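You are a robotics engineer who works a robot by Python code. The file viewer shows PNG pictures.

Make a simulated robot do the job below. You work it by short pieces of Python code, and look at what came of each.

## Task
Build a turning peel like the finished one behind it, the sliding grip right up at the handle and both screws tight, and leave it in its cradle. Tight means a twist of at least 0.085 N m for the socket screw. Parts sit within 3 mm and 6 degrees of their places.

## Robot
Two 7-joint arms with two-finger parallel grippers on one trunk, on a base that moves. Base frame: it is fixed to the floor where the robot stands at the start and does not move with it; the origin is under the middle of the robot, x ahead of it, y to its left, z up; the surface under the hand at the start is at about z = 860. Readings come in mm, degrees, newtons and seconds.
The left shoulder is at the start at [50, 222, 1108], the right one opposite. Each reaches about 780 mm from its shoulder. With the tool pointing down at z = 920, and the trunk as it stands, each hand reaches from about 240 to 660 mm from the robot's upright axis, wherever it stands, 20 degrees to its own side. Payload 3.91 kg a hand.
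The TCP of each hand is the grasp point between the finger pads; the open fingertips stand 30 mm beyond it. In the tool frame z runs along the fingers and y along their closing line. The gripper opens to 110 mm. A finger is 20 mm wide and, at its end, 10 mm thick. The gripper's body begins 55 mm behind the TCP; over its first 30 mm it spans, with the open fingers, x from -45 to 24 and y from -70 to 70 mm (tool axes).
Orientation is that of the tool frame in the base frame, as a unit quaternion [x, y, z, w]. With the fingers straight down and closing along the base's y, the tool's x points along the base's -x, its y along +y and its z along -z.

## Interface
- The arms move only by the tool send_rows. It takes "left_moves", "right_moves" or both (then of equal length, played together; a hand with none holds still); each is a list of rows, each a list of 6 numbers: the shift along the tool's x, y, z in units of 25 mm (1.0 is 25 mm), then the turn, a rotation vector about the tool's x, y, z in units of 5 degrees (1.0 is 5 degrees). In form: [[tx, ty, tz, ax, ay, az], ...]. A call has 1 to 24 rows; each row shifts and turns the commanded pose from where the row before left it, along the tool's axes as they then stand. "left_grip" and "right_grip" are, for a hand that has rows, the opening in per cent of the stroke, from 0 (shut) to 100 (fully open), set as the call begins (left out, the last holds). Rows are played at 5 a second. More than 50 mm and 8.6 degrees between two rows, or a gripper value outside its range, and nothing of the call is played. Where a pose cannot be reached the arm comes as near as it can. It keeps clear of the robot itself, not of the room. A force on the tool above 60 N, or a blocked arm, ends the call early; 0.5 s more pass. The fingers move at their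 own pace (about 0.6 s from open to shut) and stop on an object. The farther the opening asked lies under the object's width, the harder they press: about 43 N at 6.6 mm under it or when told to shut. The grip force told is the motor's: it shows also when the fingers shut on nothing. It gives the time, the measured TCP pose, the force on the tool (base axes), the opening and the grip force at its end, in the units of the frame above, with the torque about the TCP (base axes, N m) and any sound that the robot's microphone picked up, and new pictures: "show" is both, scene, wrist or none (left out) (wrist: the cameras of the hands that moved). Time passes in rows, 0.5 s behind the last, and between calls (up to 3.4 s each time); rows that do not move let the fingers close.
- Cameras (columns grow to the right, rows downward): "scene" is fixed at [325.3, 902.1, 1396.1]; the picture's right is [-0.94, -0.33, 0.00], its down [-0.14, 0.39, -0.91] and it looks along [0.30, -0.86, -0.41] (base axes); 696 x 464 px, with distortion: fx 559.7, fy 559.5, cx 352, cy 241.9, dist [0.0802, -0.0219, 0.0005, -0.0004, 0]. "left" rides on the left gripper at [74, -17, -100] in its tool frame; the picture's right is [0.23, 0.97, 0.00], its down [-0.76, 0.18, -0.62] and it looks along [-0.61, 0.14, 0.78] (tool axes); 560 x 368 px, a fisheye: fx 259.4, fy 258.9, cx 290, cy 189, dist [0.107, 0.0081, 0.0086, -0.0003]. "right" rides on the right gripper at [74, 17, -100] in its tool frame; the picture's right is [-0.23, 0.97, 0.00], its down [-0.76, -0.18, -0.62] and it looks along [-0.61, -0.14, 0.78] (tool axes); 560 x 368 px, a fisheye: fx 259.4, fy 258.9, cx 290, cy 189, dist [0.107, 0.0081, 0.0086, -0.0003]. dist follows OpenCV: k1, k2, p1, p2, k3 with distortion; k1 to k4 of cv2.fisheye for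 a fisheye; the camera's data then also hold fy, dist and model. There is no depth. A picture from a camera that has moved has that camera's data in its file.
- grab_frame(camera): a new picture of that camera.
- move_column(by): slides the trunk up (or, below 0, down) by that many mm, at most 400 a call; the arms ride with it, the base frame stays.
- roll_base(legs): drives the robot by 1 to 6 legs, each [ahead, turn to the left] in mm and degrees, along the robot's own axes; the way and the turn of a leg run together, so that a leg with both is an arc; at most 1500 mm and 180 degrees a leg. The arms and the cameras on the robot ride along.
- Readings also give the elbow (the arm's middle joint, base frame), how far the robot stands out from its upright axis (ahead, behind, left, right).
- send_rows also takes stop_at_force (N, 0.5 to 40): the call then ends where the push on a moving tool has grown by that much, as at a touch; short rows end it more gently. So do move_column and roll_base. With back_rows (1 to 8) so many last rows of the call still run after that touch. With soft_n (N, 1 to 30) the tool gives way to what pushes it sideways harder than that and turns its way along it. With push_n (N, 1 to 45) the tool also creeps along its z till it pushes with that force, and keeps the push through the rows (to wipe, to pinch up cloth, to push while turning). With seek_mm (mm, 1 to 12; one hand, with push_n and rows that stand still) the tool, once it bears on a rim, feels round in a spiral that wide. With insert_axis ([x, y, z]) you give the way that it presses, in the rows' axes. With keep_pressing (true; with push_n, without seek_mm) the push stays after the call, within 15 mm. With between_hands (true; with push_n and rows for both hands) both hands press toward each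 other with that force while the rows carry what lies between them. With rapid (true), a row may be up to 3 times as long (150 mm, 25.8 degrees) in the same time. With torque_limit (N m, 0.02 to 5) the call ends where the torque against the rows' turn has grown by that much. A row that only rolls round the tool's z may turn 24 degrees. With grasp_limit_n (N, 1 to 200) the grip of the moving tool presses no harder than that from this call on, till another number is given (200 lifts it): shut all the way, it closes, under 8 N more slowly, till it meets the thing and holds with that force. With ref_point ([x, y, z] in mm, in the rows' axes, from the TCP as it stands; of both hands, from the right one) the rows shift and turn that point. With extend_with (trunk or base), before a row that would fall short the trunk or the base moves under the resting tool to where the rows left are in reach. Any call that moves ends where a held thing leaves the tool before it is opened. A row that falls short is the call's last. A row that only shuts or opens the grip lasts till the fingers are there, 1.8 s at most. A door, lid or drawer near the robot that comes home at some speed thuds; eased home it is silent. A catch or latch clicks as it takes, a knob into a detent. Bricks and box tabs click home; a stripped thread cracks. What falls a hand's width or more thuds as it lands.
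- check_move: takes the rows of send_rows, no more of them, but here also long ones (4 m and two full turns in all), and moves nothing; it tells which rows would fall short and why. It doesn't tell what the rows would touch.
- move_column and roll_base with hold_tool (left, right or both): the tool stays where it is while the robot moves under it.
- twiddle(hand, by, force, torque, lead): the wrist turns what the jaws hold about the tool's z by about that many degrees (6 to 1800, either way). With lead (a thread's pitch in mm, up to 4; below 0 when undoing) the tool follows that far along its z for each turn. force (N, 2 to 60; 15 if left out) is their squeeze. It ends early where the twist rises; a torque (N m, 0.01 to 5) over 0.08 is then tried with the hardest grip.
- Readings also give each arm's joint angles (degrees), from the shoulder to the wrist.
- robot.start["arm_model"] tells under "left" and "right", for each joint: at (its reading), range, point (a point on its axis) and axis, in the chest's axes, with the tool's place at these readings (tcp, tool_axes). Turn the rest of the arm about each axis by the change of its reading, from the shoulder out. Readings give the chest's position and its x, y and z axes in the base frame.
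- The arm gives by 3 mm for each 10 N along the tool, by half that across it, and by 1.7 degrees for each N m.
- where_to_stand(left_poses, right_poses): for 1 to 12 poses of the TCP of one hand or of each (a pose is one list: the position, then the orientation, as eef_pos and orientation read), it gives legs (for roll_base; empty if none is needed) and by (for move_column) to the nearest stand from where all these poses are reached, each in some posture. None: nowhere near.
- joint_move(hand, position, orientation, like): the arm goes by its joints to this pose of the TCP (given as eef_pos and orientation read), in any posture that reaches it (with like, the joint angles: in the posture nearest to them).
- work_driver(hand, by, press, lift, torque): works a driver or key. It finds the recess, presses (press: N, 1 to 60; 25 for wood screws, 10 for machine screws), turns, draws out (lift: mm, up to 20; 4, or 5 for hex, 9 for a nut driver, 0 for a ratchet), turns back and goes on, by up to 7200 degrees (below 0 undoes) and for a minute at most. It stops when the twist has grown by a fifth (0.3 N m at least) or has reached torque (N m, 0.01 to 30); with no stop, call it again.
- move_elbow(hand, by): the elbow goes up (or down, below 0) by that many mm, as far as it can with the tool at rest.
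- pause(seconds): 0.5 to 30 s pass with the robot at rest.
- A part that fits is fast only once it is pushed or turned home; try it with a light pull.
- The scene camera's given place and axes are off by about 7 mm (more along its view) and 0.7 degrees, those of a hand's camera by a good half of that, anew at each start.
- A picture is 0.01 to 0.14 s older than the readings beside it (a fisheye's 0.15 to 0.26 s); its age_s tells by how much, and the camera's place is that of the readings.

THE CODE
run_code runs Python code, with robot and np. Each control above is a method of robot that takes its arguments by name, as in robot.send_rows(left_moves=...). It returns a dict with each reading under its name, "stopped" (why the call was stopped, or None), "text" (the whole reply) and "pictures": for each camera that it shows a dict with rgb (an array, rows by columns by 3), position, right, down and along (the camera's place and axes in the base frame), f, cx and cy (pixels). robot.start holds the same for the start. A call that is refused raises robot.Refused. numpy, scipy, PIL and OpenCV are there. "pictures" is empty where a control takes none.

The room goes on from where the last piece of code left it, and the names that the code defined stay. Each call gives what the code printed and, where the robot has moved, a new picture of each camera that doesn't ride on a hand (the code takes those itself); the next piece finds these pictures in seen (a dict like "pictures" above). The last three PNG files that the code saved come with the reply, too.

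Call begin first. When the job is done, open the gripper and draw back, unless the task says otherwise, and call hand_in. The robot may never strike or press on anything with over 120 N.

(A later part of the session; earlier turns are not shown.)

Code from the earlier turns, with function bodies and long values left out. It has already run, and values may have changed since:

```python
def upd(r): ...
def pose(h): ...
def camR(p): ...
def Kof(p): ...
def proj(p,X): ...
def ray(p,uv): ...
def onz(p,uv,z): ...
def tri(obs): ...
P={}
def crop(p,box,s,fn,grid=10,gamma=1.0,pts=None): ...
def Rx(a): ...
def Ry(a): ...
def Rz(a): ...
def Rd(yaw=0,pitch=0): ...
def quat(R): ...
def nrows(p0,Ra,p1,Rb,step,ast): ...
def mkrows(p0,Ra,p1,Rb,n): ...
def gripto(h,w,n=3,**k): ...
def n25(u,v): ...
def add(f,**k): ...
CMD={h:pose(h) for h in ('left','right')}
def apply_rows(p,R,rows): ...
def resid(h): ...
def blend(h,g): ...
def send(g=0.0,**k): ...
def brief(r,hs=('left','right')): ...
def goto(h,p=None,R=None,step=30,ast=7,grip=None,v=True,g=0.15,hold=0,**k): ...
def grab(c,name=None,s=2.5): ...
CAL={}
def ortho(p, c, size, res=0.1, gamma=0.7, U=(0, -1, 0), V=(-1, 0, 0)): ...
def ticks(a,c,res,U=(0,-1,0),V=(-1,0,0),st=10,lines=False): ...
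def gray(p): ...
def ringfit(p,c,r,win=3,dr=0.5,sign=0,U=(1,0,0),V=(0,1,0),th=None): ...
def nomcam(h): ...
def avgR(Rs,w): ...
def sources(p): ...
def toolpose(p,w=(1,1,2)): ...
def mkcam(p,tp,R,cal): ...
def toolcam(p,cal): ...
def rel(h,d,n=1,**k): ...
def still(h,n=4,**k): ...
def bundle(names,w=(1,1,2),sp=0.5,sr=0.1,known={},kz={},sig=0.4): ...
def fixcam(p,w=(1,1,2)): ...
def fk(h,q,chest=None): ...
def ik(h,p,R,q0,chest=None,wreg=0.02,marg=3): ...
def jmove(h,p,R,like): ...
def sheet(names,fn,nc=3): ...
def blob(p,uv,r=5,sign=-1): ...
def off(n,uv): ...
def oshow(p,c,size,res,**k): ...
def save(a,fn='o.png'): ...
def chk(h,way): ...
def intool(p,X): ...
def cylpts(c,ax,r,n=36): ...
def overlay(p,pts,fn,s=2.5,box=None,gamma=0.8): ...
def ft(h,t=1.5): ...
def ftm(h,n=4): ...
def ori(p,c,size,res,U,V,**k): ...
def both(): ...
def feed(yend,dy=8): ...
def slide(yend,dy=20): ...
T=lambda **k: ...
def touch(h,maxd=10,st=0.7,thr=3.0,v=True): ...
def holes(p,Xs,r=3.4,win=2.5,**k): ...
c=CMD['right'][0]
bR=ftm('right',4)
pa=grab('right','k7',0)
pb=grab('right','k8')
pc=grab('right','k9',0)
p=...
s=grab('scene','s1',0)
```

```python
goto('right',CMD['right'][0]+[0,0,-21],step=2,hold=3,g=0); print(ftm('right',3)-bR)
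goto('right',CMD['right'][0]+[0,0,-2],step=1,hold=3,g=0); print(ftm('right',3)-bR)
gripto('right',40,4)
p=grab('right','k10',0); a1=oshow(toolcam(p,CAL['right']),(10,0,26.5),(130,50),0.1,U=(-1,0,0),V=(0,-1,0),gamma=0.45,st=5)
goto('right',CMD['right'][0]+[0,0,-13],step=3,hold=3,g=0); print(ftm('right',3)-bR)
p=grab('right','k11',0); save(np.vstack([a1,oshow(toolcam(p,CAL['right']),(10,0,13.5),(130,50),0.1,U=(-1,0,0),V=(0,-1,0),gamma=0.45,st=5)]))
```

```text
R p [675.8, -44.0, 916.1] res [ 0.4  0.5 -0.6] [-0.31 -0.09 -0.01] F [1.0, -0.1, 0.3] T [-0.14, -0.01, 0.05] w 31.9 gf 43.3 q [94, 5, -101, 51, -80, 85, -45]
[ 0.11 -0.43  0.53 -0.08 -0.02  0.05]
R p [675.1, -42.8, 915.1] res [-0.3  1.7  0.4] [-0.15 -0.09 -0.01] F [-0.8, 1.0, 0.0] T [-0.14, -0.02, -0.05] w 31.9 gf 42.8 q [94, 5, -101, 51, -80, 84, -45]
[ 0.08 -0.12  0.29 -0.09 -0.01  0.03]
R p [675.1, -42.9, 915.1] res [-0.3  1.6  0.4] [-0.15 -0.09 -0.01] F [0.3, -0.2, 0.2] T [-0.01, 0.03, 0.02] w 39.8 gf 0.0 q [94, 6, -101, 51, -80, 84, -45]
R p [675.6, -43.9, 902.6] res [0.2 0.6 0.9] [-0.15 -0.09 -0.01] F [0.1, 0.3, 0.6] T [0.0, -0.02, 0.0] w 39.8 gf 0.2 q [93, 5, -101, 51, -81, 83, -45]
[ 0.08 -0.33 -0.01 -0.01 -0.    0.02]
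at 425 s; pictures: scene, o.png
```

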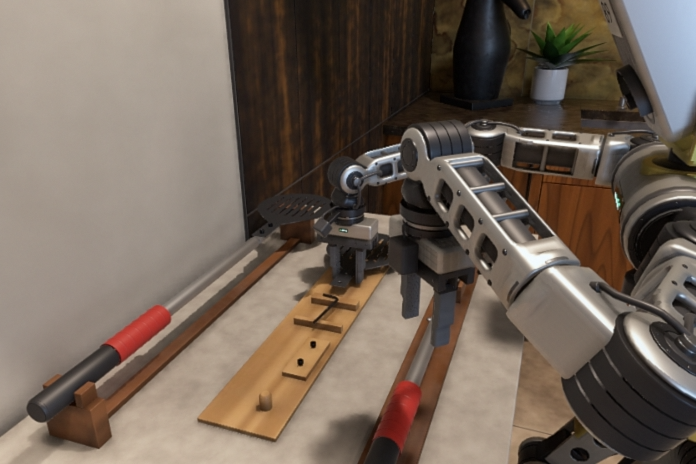

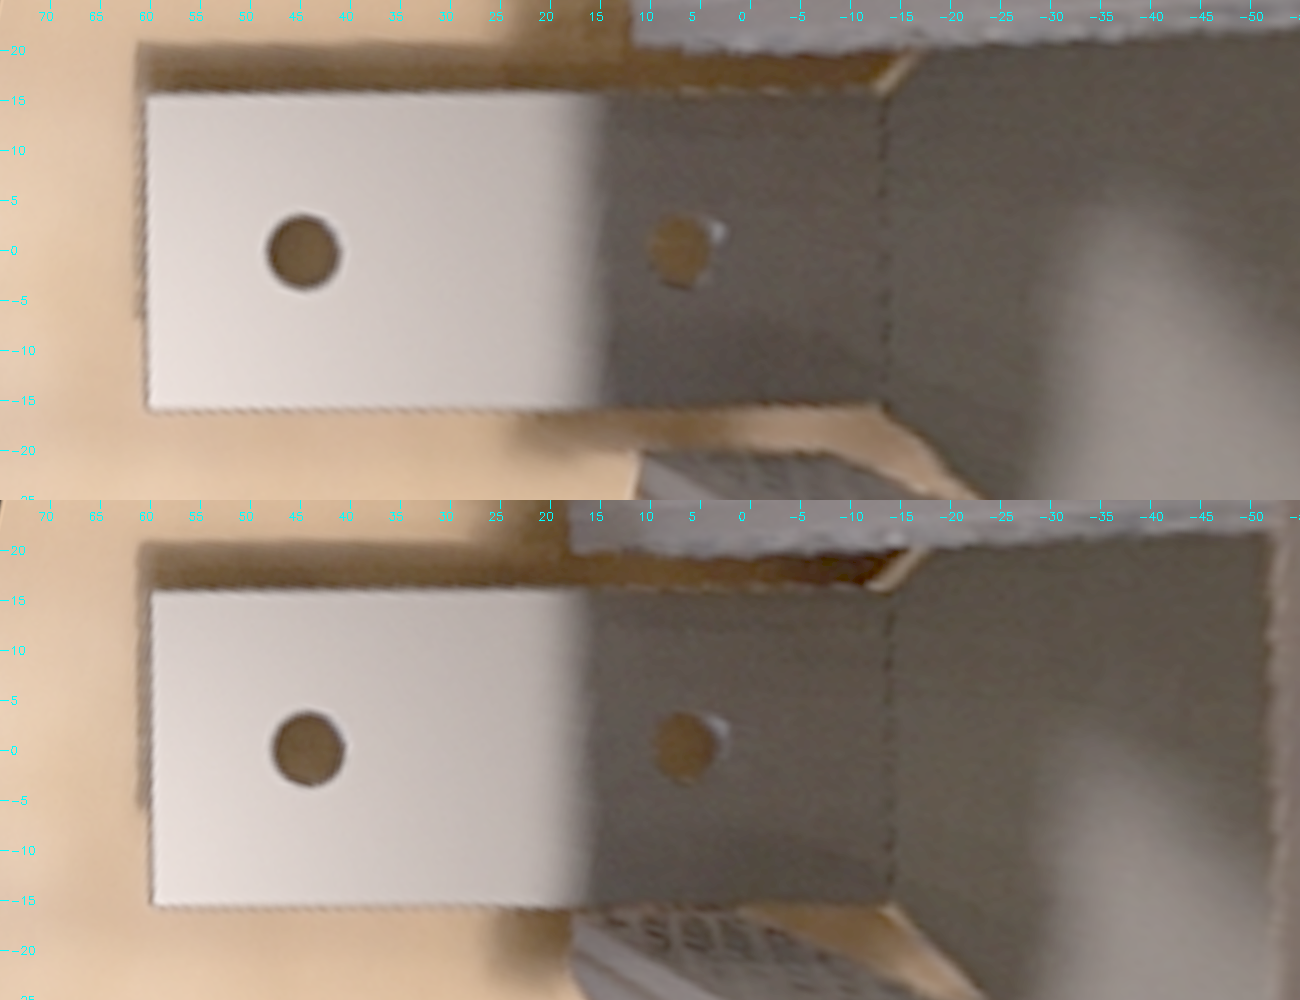

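```python
gripto('right',35,3); gripto('right',0,5); print(ftm('right',3)-bR)
grab('right','k12',0)
goto('right',CMD['right'][0]+[0,0,12],step=1.5,hold=3,g=0); print(ftm('right',6)-bR)
grab('right','k13',0)
upd(robot.pause(seconds=5)); grab('right','k14',0)
for n in ('k12','k13','k14'):
    tc=toolcam(P[n],CAL['right']); print([ringfit(tc,X,3.5,win=2.5) for X in [(7,0,13.5),(44.7,0,13.5)]])
save(np.vstack([oshow(toolcam(P[n],CAL['right']),(10,0,13.5),(130,40),0.1,U=(-1,0,0),V=(0,-1,0),gamma=0.45,st=5) for n in ('k12','k13','k14')]))
```

```text
R p [675.6, -43.9, 902.7] res [0.2 0.6 1. ] [-0.15 -0.09 -0.01] F [0.8, -0.1, -0.1] T [-0.01, 0.04, -0.03] w 34.5 gf 0.0 q [93, 5, -101, 51, -81, 83, -45]
R p [675.6, -44.0, 902.7] res [0.2 0.5 1. ] [-0.15 -0.09 -0.01] F [-0.4, 0.3, 0.5] T [0.0, -0.02, -0.04] w 31.3 gf 42.9 q [93, 5, -101, 51, -81, 83, -45]
[ 0.54  0.04  0.53  0.05 -0.01  0.02]
R p [674.6, -43.8, 912.7] res [-0.8  0.7 -1. ] [ 0.1  -0.18 -0.01] F [0.4, 1.1, -2.4] T [0.13, 0.0, 0.01] w 31.3 gf 43.2 q [94, 5, -101, 51, -81, 84, -45]
[ 0.14 -0.41 -0.79  0.13  0.01  0.03]
[(array([ 6.55,  0.1 , 13.5 ]), np.float64(0.951416782968842)), (array([44.2 , -0.35, 13.5 ]), np.float64(2.3959155991365906))]
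[(array([ 5.5, -0.1, 13.5]), np.float64(0.5901952235423049)), (array([44.1, -0.5, 13.5]), np.float64(2.114792767349651))]
[(array([ 5.5 , -0.15, 13.5 ]), np.float64(0.6108954609935996)), (array([44.1, -0.5, 13.5]), np.float64(2.139132329381789))]
at 440 s; pictures: scene, o.png
```

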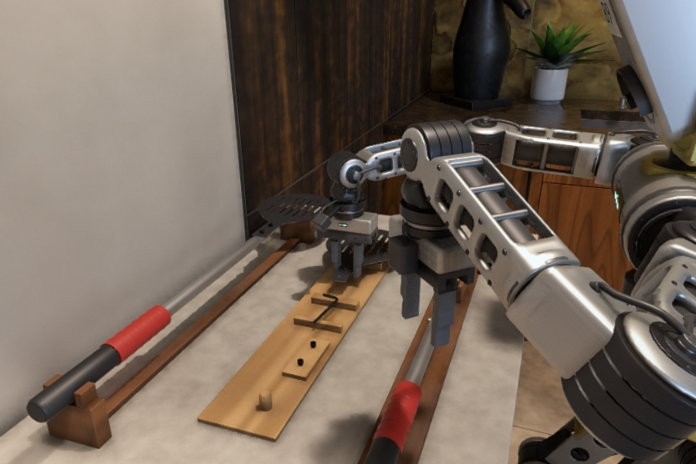

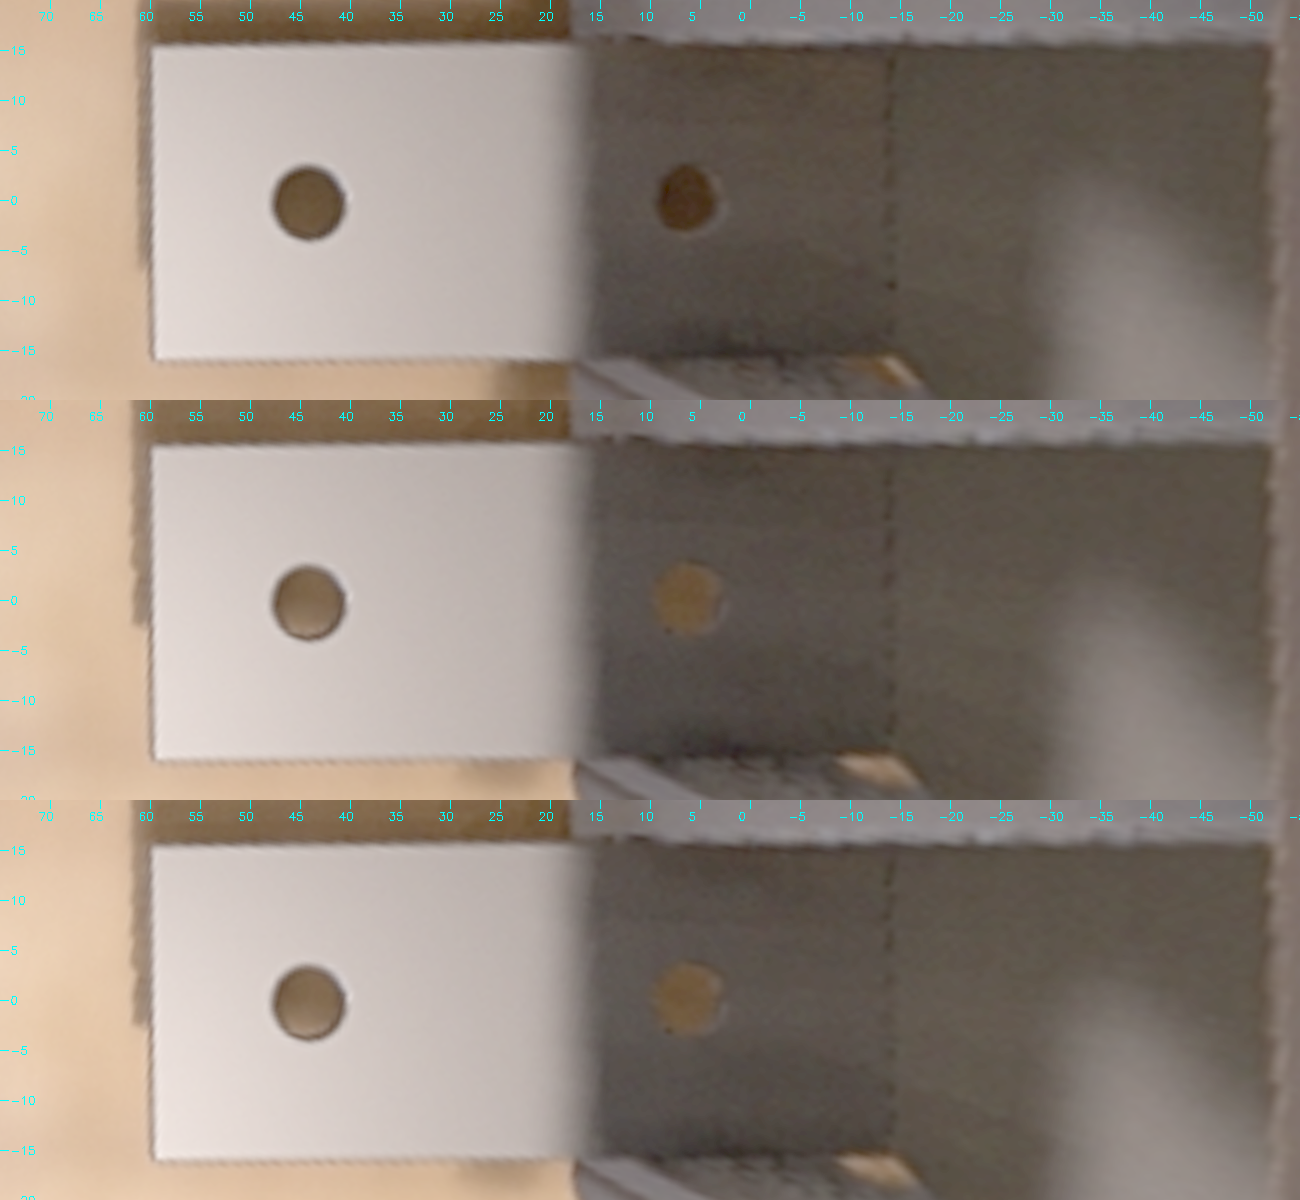

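```python
goto('right',CMD['right'][0]+[0,0,40],step=5,g=0.1)
goto('right',[465.2,-114,953],step=10,hold=3,g=0.2); print(ftm('right',3)-bR)
goto('right',[465.2,-114,938],step=4,hold=3,g=0.2)
p=grab('right','k15'); tc=toolcam(p,CAL['right']); print([ringfit(tc,X,3.5,win=2.5) for X in [(7,0,13.5),(44.7,0,13.5)]])
save(np.vstack([oshow(p,(465,-80,z),(130,70),0.125,st=5,gamma=0.6) for z in (905,924.5)]))
```

```text
R p [675.1, -42.7, 953.5] res [-0.2  1.6 -0.2] [ 0.09 -0.16 -0.01] F [-0.3, 0.6, -0.8] T [0.15, 0.01, 0.02] w 31.3 gf 43.2 q [98, 5, -99, 51, -79, 88, -45]
R p [465.6, -112.9, 953.9] res [0.3 0.9 0.7] [ 0.07 -0.13 -0.01] F [-0.6, -0.2, -1.1] T [0.15, -0.02, -0.02] w 31.3 gf 43.4 q [106, 38, -102, 120, -80, 82, -10]
[ 0.18 -0.16 -1.41  0.14 -0.01  0.01]
R p [465.7, -112.2, 937.7] res [ 0.4  1.4 -0.2] [ 0.06 -0.1  -0.01] F [-0.2, 0.9, -0.6] T [0.11, 0.04, 0.0] w 31.3 gf 42.0 q [105, 38, -103, 121, -82, 81, -10]
[(array([ 5.8,  0.4, 13.5]), np.float64(0.5516383226422858)), (array([44.05, -0.6 , 13.5 ]), np.float64(2.0368086866308355))]
at 450 s; pictures: scene, k15.png, o.png
```

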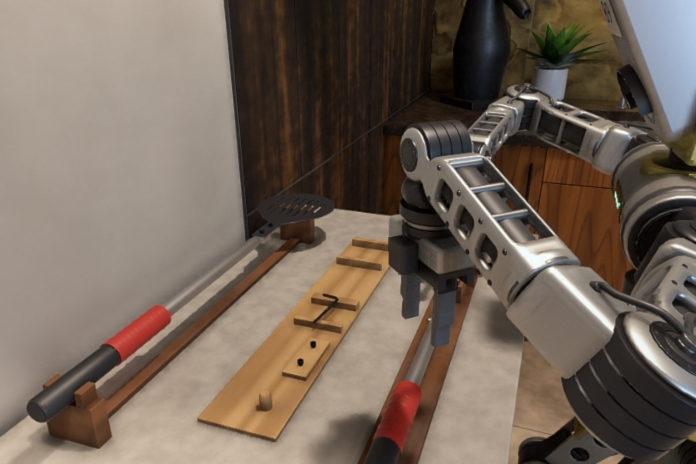

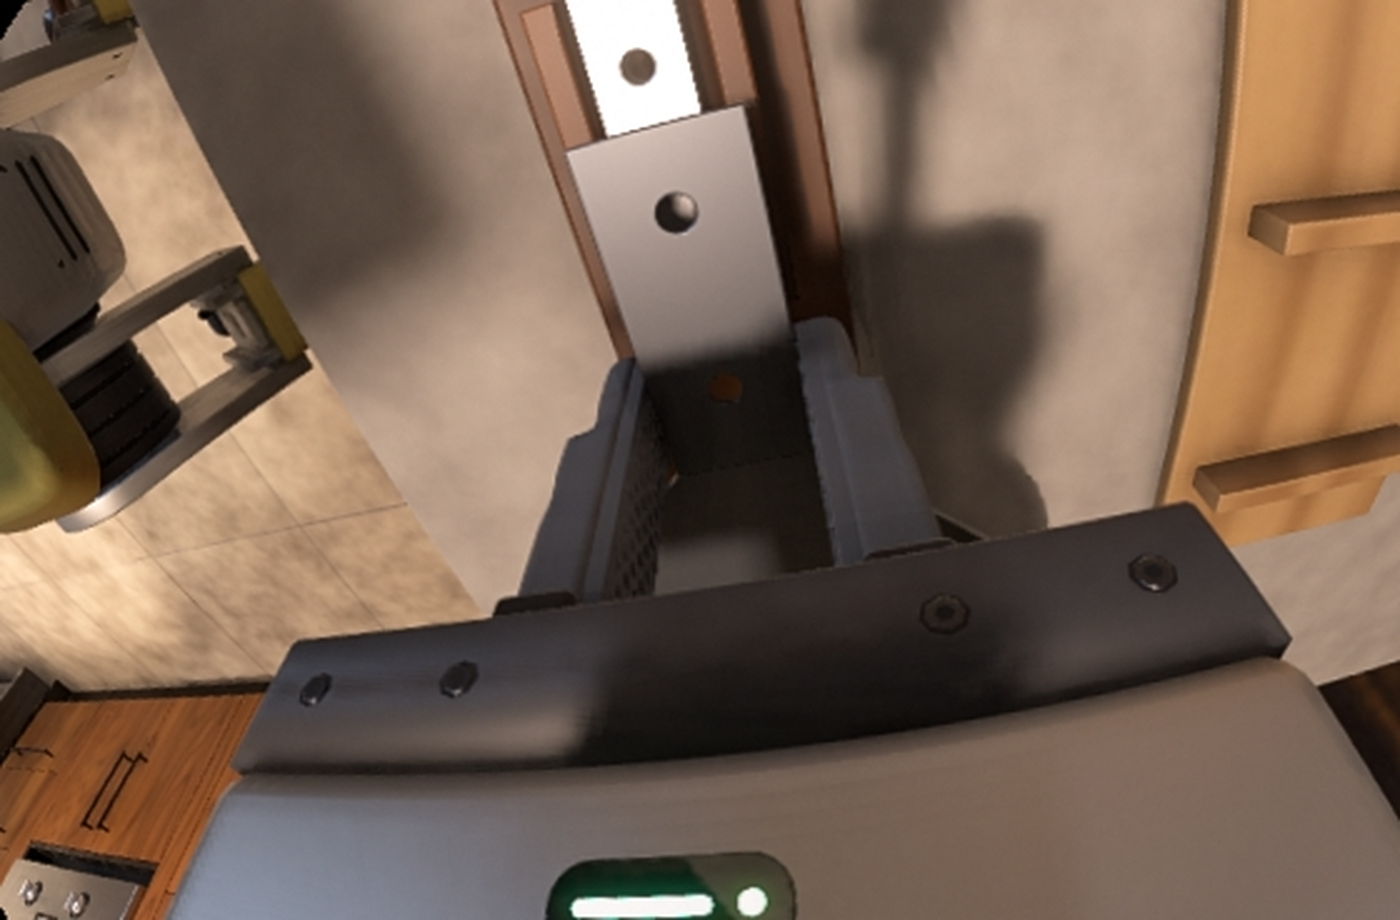

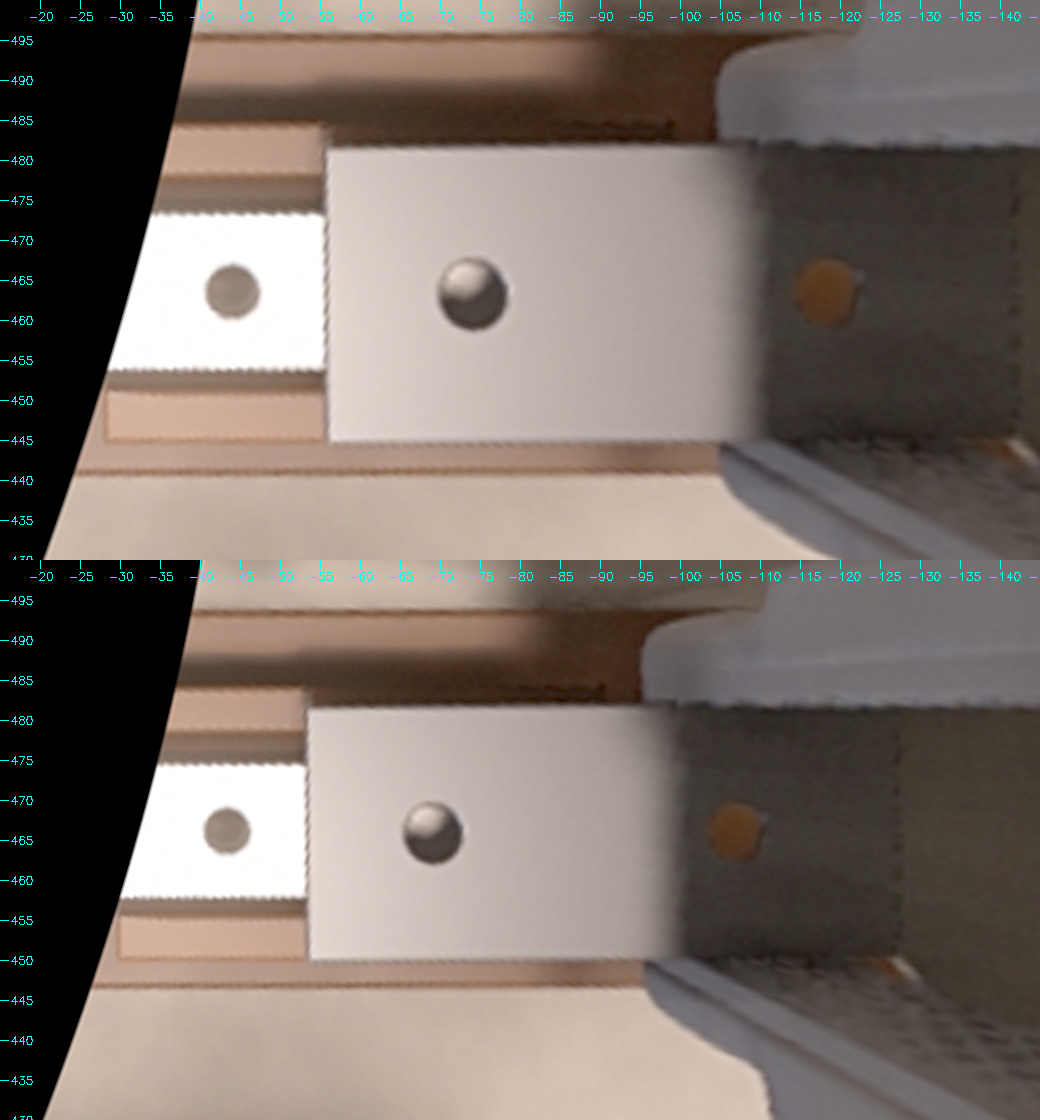

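```python
c=CMD['right'][0]
goto('right',[c[0]-1.5,c[1],926],step=3,hold=3,g=0); print(ftm('right',2)-bR)
for i in range(8):
    goto('right',CMD['right'][0]+[0,0,-0.8],hold=2,g=0,v=False); f=ftm('right',2)-bR; print(CMD['right'][0][2].round(1),f)
    if f[2]>0.8: break
p=grab('right','k16',0); save(oshow(p,(465,-80,908),(130,60),0.1,st=5,gamma=0.6))
```

```text
R p [464.2, -113.4, 927.3] res [0.4 0.2 1.3] [ 0.06 -0.1  -0.01] F [-0.8, 1.0, -1.4] T [0.16, 0.0, -0.01] w 31.3 gf 43.2 q [105, 38, -105, 121, -83, 79, -9]
[ 0.17 -0.57 -0.97  0.12 -0.01  0.02]
925.2 [-0.47 -0.17 -0.92  0.13  0.01  0.05]
924.4 [ 0.42 -0.18 -0.77  0.12  0.03  0.02]
923.6 [-0.62 -0.28 -1.22  0.14  0.04  0.04]
922.8 [ 0.72 -0.48 -0.88  0.12  0.01  0.03]
922.0 [ 0.53 -0.08 -0.57  0.06 -0.01  0.03]
921.2 [-0.17 -0.17  0.98 -0.13  0.01  0.02]
at 463 s; pictures: scene, o.png
```

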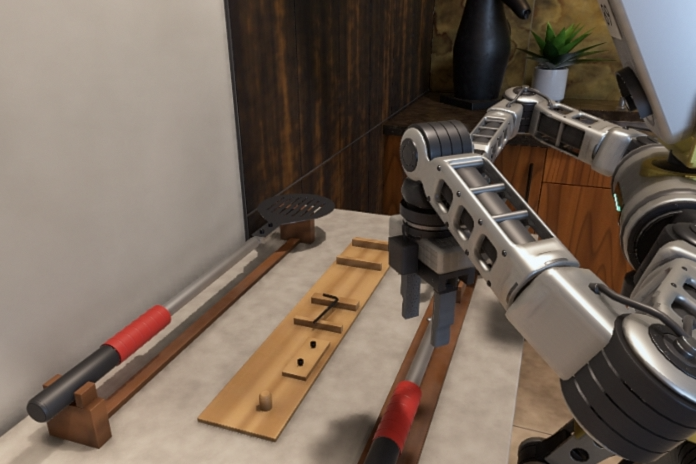

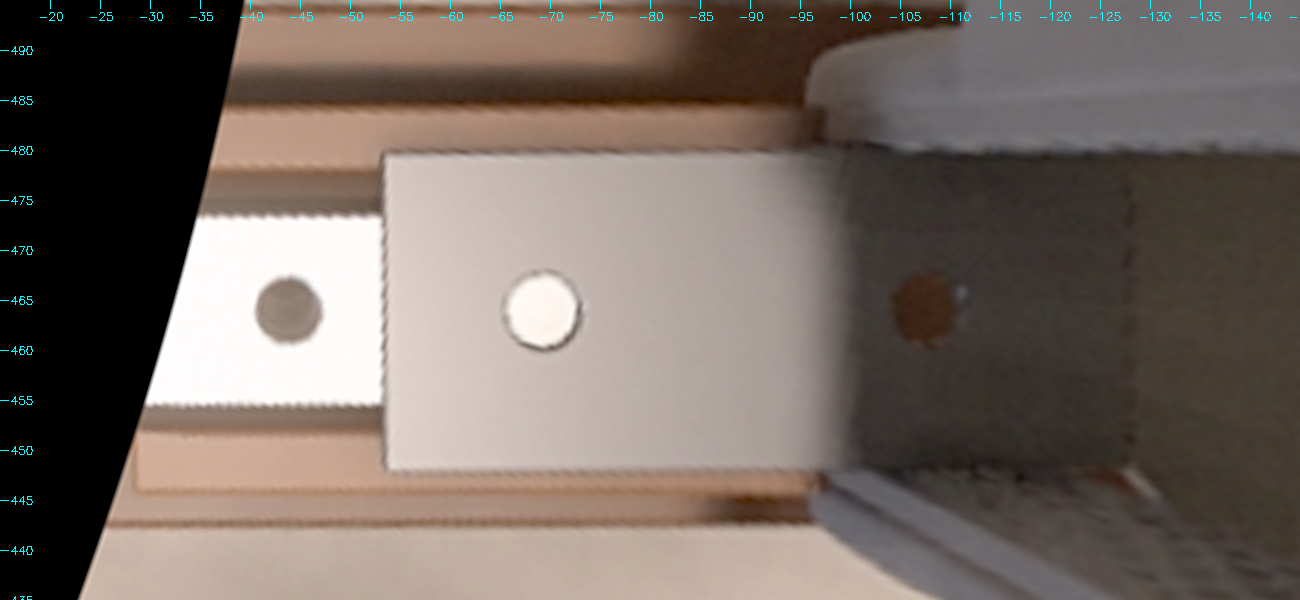

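```python
gripto('right',38,4)
goto('right',CMD['right'][0]+[0,0,18],step=3,hold=2,g=0); goto('right',[CMD['right'][0][0],CMD['right'][0][1],935.8],step=1.5,hold=3,g=0)
p=grab('right','k17',0); a1=oshow(p,(465,-80,908.3),(130,50),0.1,st=5,gamma=0.6)
gripto('right',34.5,3); gripto('right',0,5); print(ftm('right',3)-bR)
p=grab('right','k18',0); save(np.vstack([a1,oshow(p,(465,-80,908.3),(130,50),0.1,st=5,gamma=0.6)]))
for n in ('k17','k18'):
    p=P[n]; print(ringfit(p,(464,-44,906.7),3.25,win=2.5),ringfit(p,(464,-69,908.7),3.7,win=2.5),ringfit(p,(464,-107.2,908.7),3.5,win=2.5))
```

```text
R p [463.6, -113.1, 923.8] res [-0.2  0.5  2.6] [ 0.06  0.22 -0.01] F [1.2, -0.4, -0.3] T [-0.01, -0.02, 0.01] w 37.5 gf 0.0 q [104, 38, -105, 121, -83, 79, -9]
R p [464.8, -113.6, 939.5] res [1.  0.  0.3] [ 0.06  0.22 -0.01] F [-0.3, -0.2, -0.4] T [0.02, 0.0, 0.0] w 37.5 gf 0.0 q [106, 38, -103, 121, -81, 81, -10]
R p [464.7, -112.6, 935.9] res [0.9 1.  0.1] [ 0.06  0.22 -0.01] F [-0.3, -0.4, -0.9] T [-0.02, 0.05, 0.01] w 37.5 gf 0.1 q [106, 38, -104, 121, -81, 80, -9]
R p [464.7, -112.6, 935.9] res [0.9 1.  0.1] [ 0.06  0.22 -0.01] F [-0.2, 0.6, -0.2] T [0.0, 0.01, -0.01] w 34.6 gf 0.0 q [106, 38, -104, 121, -81, 80, -9]
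R p [464.8, -112.6, 935.9] res [1.  1.  0.1] [0.06 0.22 0.16] F [0.5, -0.3, -0.3] T [-0.07, -0.01, 0.01] w 31.7 gf 43.2 q [106, 38, -104, 121, -81, 80, -9]
[-0.12  0.04  0.53 -0.03 -0.01  0.04]
(array([464.2, -43.9, 906.7]), np.float64(2.323493684964077)) (array([464.5 , -68.95, 908.7 ]), np.float64(1.5897626128678208)) (array([ 464.65, -106.75,  908.7 ]), np.float64(0.887226004815291))
(array([464.15, -43.9 , 906.7 ]), np.float64(2.3041419959728424)) (array([464.4 , -69.15, 908.7 ]), np.float64(1.5543635536448286)) (array([ 464.4, -107. ,  908.7]), np.float64(0.9536256769394225))
at 471 s; pictures: scene, o.png
```

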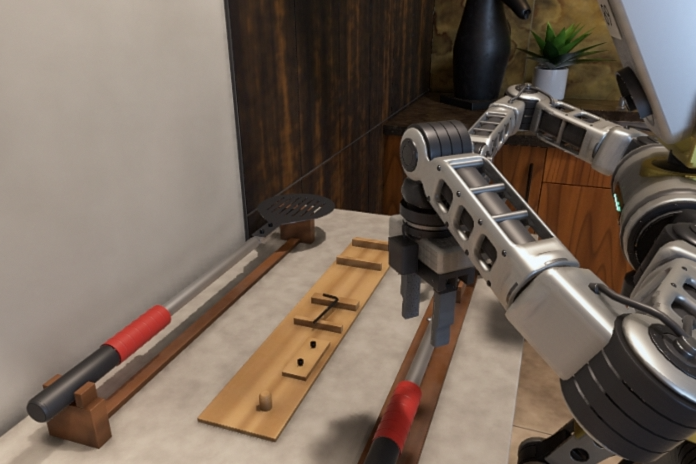

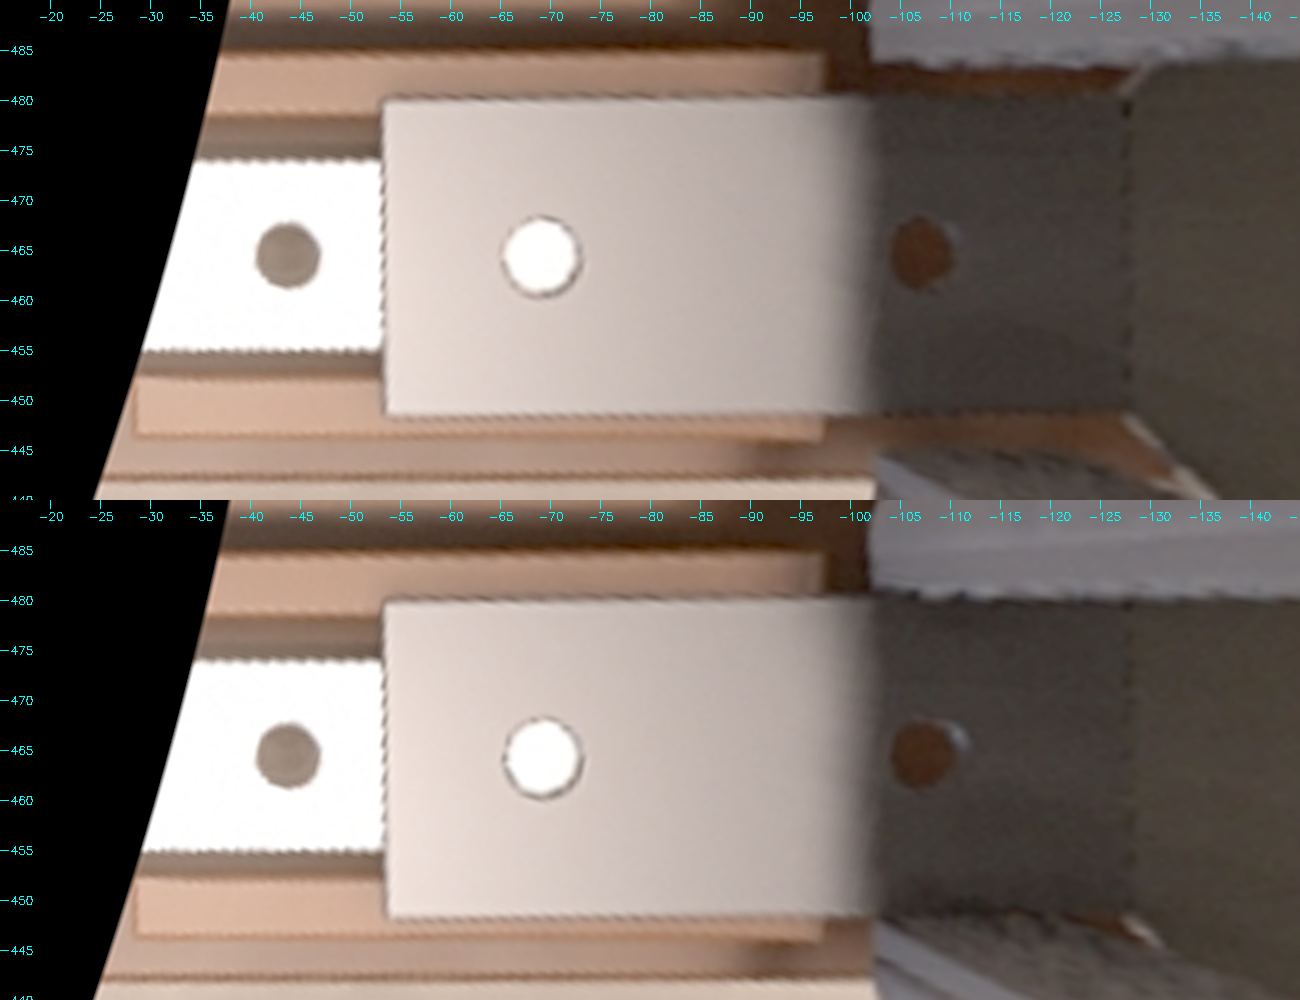

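```python
goto('right',CMD['right'][0]+[0,0,0.7],hold=2,g=0)
for dy in (4,3,6,11.5):
    r=goto('right',CMD['right'][0]+[-0.005*dy,dy,0],step=1.5,hold=4,g=0)
    if abs(r['right_force'][1])>3: break
p=grab('right','k19',0)
save(np.vstack([oshow(p,(465,-65,907.5),(110,50),0.1,st=5,gamma=0.6),np.hstack([oshow(p,(464,y,907.5),(16,16),0.03,st=2,gamma=0.6) for y in (-44,-82)])[:,:1100] if False else oshow(p,(465,-65,907.5),(55,20),0.05,st=5,gamma=0.6)]))
```

```text
R p [464.2, -112.5, 937.2] res [0.4 1.1 0.7] [ 0.22  0.22 -0.01] F [-0.3, -0.4, -0.5] T [0.09, 0.0, -0.01] w 31.7 gf 42.5 q [106, 38, -103, 121, -81, 80, -10]
R p [463.9, -107.7, 936.9] res [0.1 1.9 0.4] [-0.19  0.14  0.16] F [-0.5, 0.3, 0.2] T [-0.03, -0.02, 0.04] w 31.7 gf 43.3 q [106, 37, -103, 120, -81, 80, -9]
R p [465.4, -105.8, 936.8] res [1.6 0.8 0.3] [-0.19  0.14 -0.01] F [0.7, -0.8, 0.3] T [-0.1, 0.01, -0.02] w 31.7 gf 43.2 q [105, 36, -103, 120, -81, 81, -9]
R p [465.3, -99.7, 936.4] res [ 1.6  0.9 -0.1] [-0.19  0.14  0.16] F [-0.7, -0.6, 0.0] T [-0.04, -0.02, 0.04] w 31.7 gf 42.9 q [105, 35, -103, 120, -81, 80, -8]
R p [465.1, -87.9, 935.6] res [ 1.4  1.2 -0.9] [-0.19  0.14  0.16] F [0.7, -0.1, 0.3] T [-0.09, 0.02, 0.05] w 31.7 gf 42.9 q [105, 33, -102, 119, -81, 80, -7]
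at 479 s; pictures: scene, o.png
```

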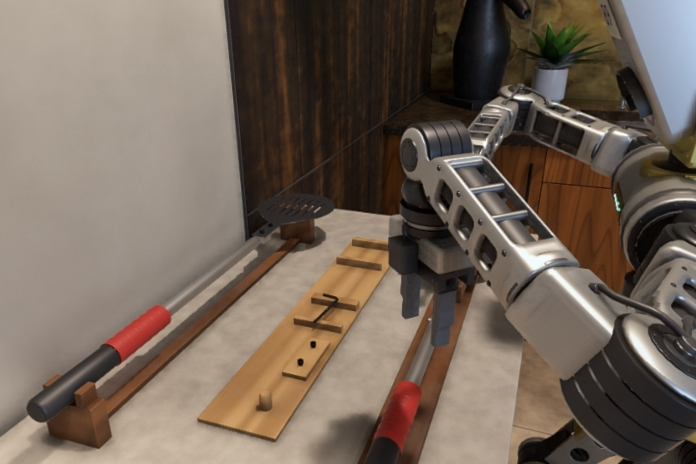

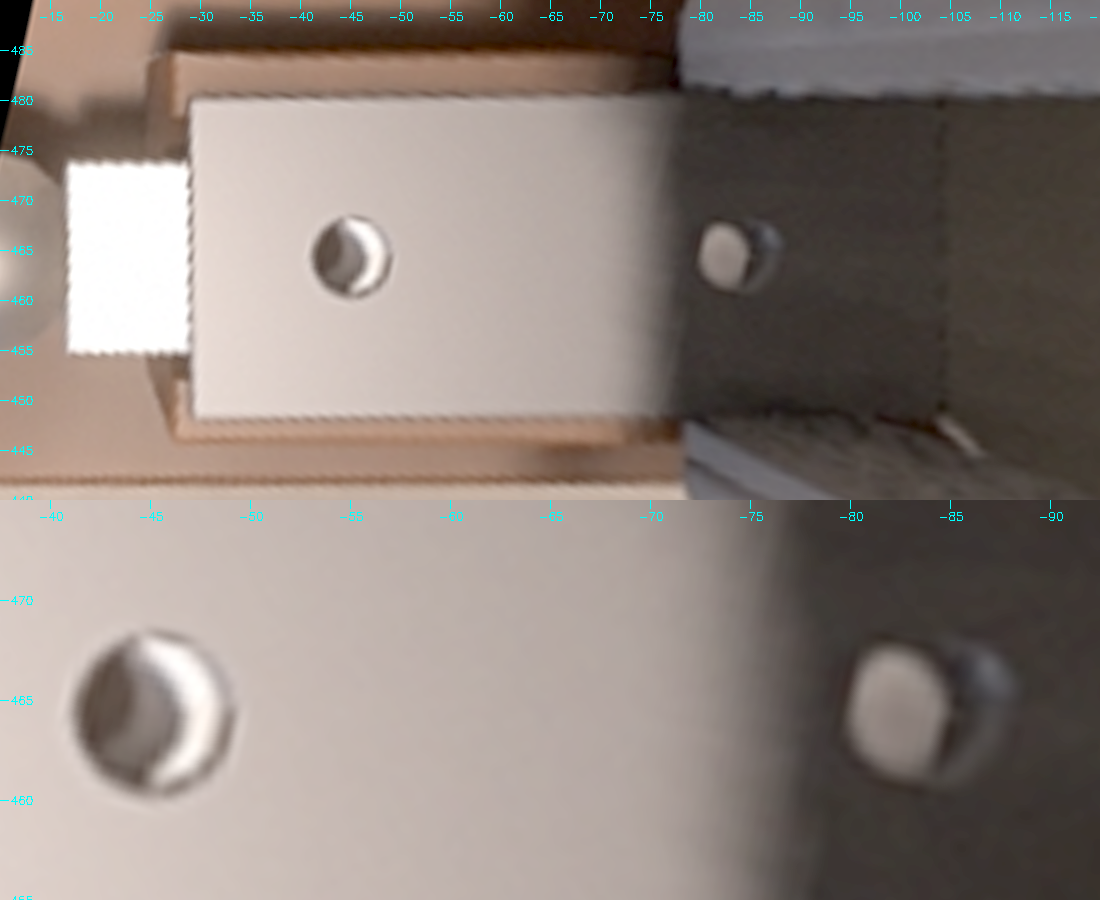

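```python
def holeview(p,z=907.7,ys=(-44,-82),x=464.3,sz=16,res=0.03,gamma=0.6):
    return np.hstack([oshow(p,(x,y,z),(sz,sz),res,st=2,gamma=gamma) for y in ys])
goto('right',CMD['right'][0]+[-0.2,1.3,0],hold=4,g=0)
p=grab('right','k20',0); save(np.vstack([holeview(p,906.7),holeview(p,908.8)])); print(p['position'])
```

```text
R p [464.7, -86.8, 937.5] res [1.2 1.  1. ] [-0.19  0.14  0.16] F [0.8, -0.3, -0.2] T [-0.05, 0.03, 0.05] w 31.7 gf 43.3 q [105, 33, -102, 119, -81, 80, -7]
[ 480.04  -13.54 1040.05]
at 480 s; pictures: scene, o.png
```

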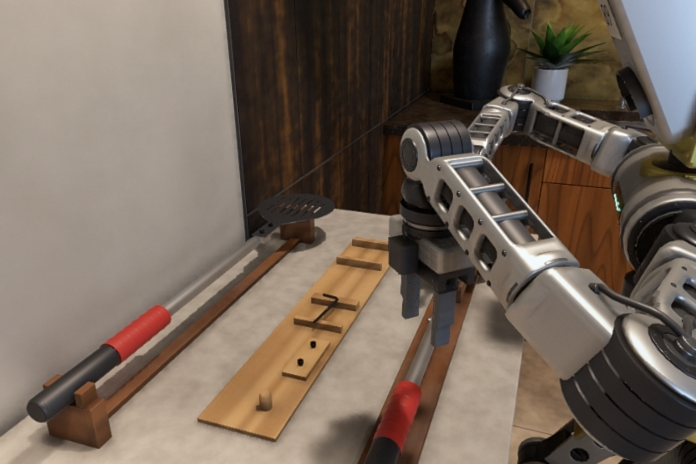

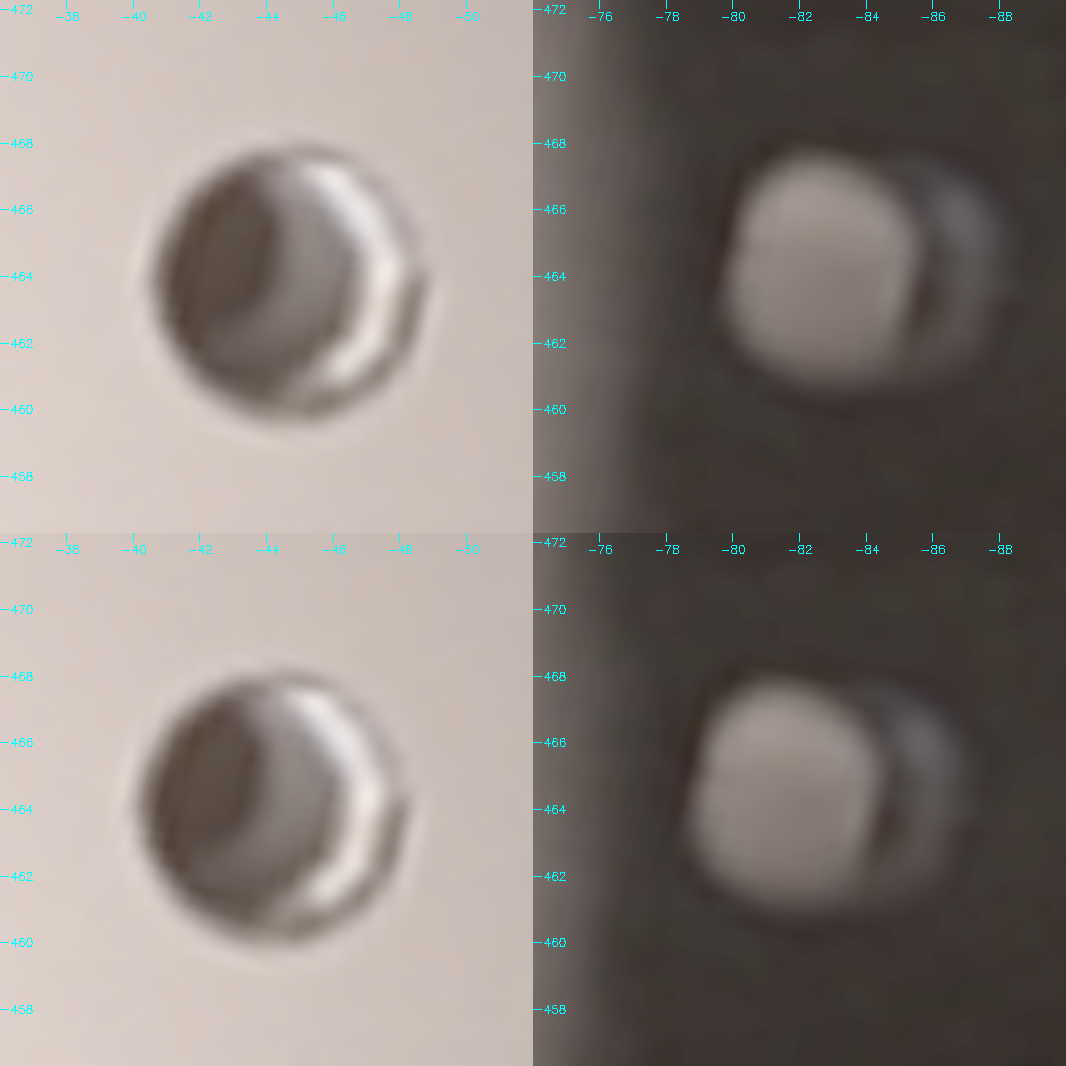

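```python
goto('right',CMD['right'][0]+[0,0.7,-0.5],hold=4,g=0)
gripto('right',40,4)
goto('right',CMD['right'][0]+[0,0,20],step=4,g=0.1)
goto('right',[448,-114,950],hold=3,step=10); p1=grab('right','k21',0)
goto('right',[448,-152,950],hold=3,step=10); p2=grab('right','k22',0)
save(np.vstack([holeview(p1,908),holeview(p2,908)])); print(p1['position'],p2['position'])
```

```text
R p [465.8, -86.7, 936.8] res [2.3 0.4 0.8] [-0.19  0.14 -0.01] F [-0.2, 0.1, 0.1] T [-0.01, -0.02, -0.03] w 31.7 gf 42.4 q [105, 33, -102, 118, -81, 80, -7]
R p [465.8, -86.7, 936.8] res [2.3 0.4 0.8] [-0.19  0.14 -0.01] F [-0.4, -1.3, -0.8] T [-0.01, 0.01, 0.01] w 39.6 gf 0.0 q [105, 33, -102, 118, -81, 80, -7]
R p [465.4, -86.9, 954.2] res [ 1.7  0.2 -1.6] [-0.17  0.13 -0.01] F [-0.1, -0.2, -0.4] T [-0.04, 0.0, -0.01] w 39.6 gf 0.1 q [108, 33, -102, 118, -78, 81, -7]
R p [448.3, -112.8, 951.4] res [0.3 1.  1.2] [-0.14  0.11 -0.  ] F [-0.1, 0.0, -0.5] T [-0.03, 0.02, -0.02] w 39.6 gf 0.0 q [108, 39, -102, 124, -79, 82, -7]
R p [449.3, -152.1, 949.8] res [ 1.1 -0.1 -0.2] [-0.12  0.09 -0.  ] F [0.1, -0.2, 0.9] T [0.0, 0.01, 0.03] w 39.6 gf 0.0 q [108, 47, -103, 126, -80, 83, -12]
[ 464.2   -39.25 1054.17] [ 464.77  -77.98 1052.93]
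at 487 s; pictures: scene, o.png
```

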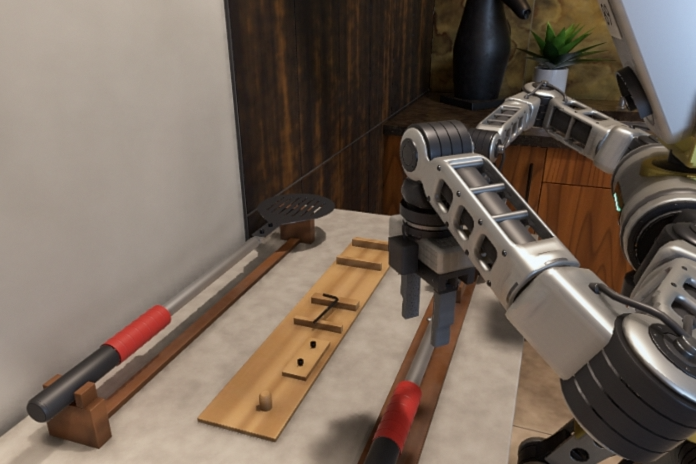

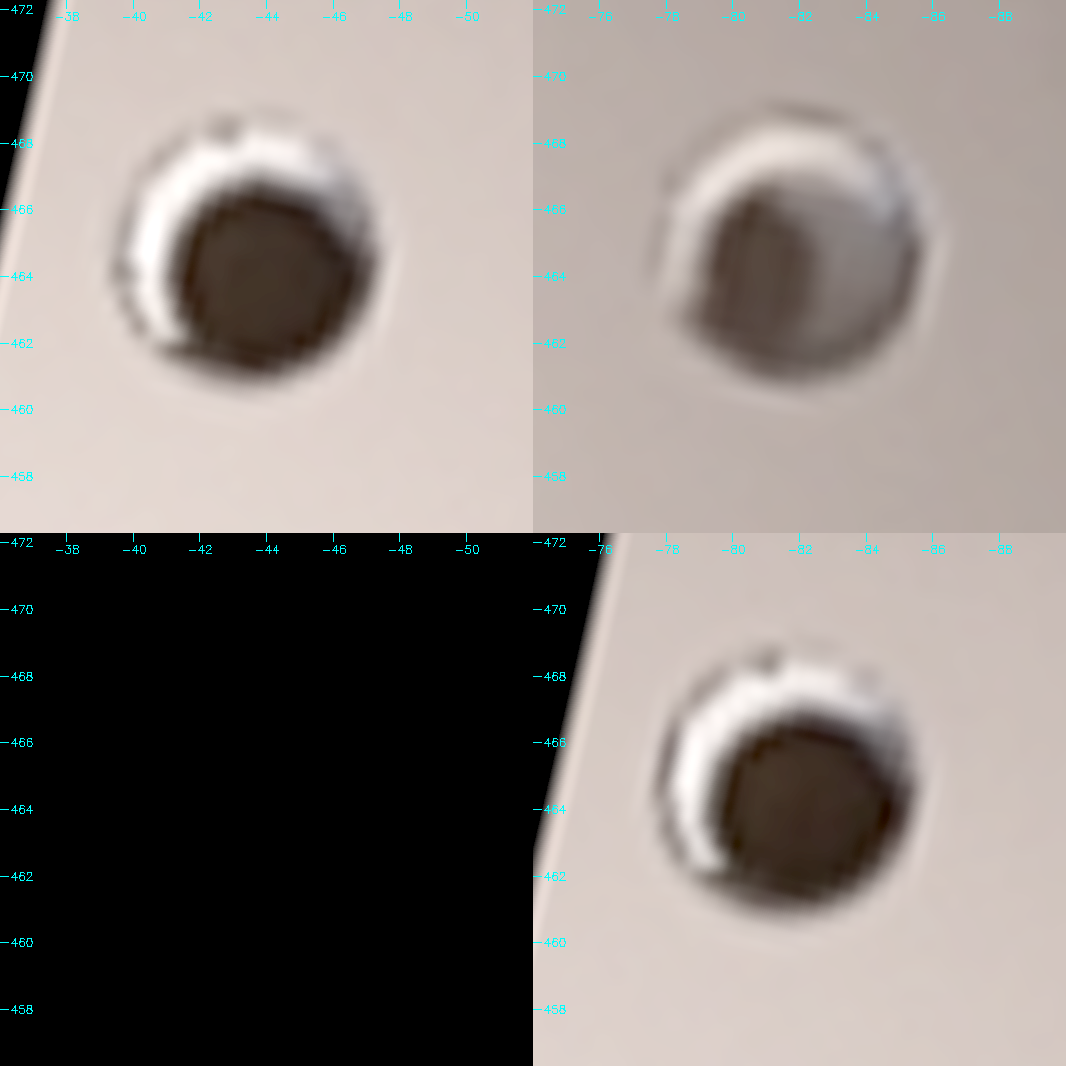

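```python
goto('right',[464,-87,945],step=10,hold=2); goto('right',[463.6,-87,935.8],step=2,hold=3,g=0)
p=grab('right','k23',0); tc=toolcam(p,CAL['right'])
print(ringfit(tc,(44,0,27),3.95,win=2.5), ringfit(tc,(6,0,27),3.95,win=2.5),p['tp'][0])
save(np.vstack([oshow(tc,(35,0,29),(100,44),0.1,U=(-1,0,0),V=(0,-1,0),gamma=0.6,st=5),holeview(p,906.7,res=0.032)]))
```

```text
R p [465.5, -85.2, 946.7] res [1.3 1.5 1.4] [-0.1   0.08 -0.  ] F [0.1, -0.2, 1.1] T [0.02, 0.02, 0.0] w 39.6 gf 0.0 q [106, 32, -102, 118, -79, 81, -7]
R p [463.3, -88.1, 936.1] res [-0.3 -1.1  0.3] [-0.1   0.08 -0.  ] F [-0.1, 0.7, 0.0] T [0.02, 0.04, -0.01] w 39.6 gf 0.1 q [105, 33, -103, 119, -81, 80, -6]
(array([44.3 ,  0.95, 27.  ]), np.float64(1.5684381686615194)) (array([ 6.4,  1.4, 27. ]), np.float64(1.053949852744337)) [463.79 -87.38 936.28]
at 490 s; pictures: scene, o.png
```

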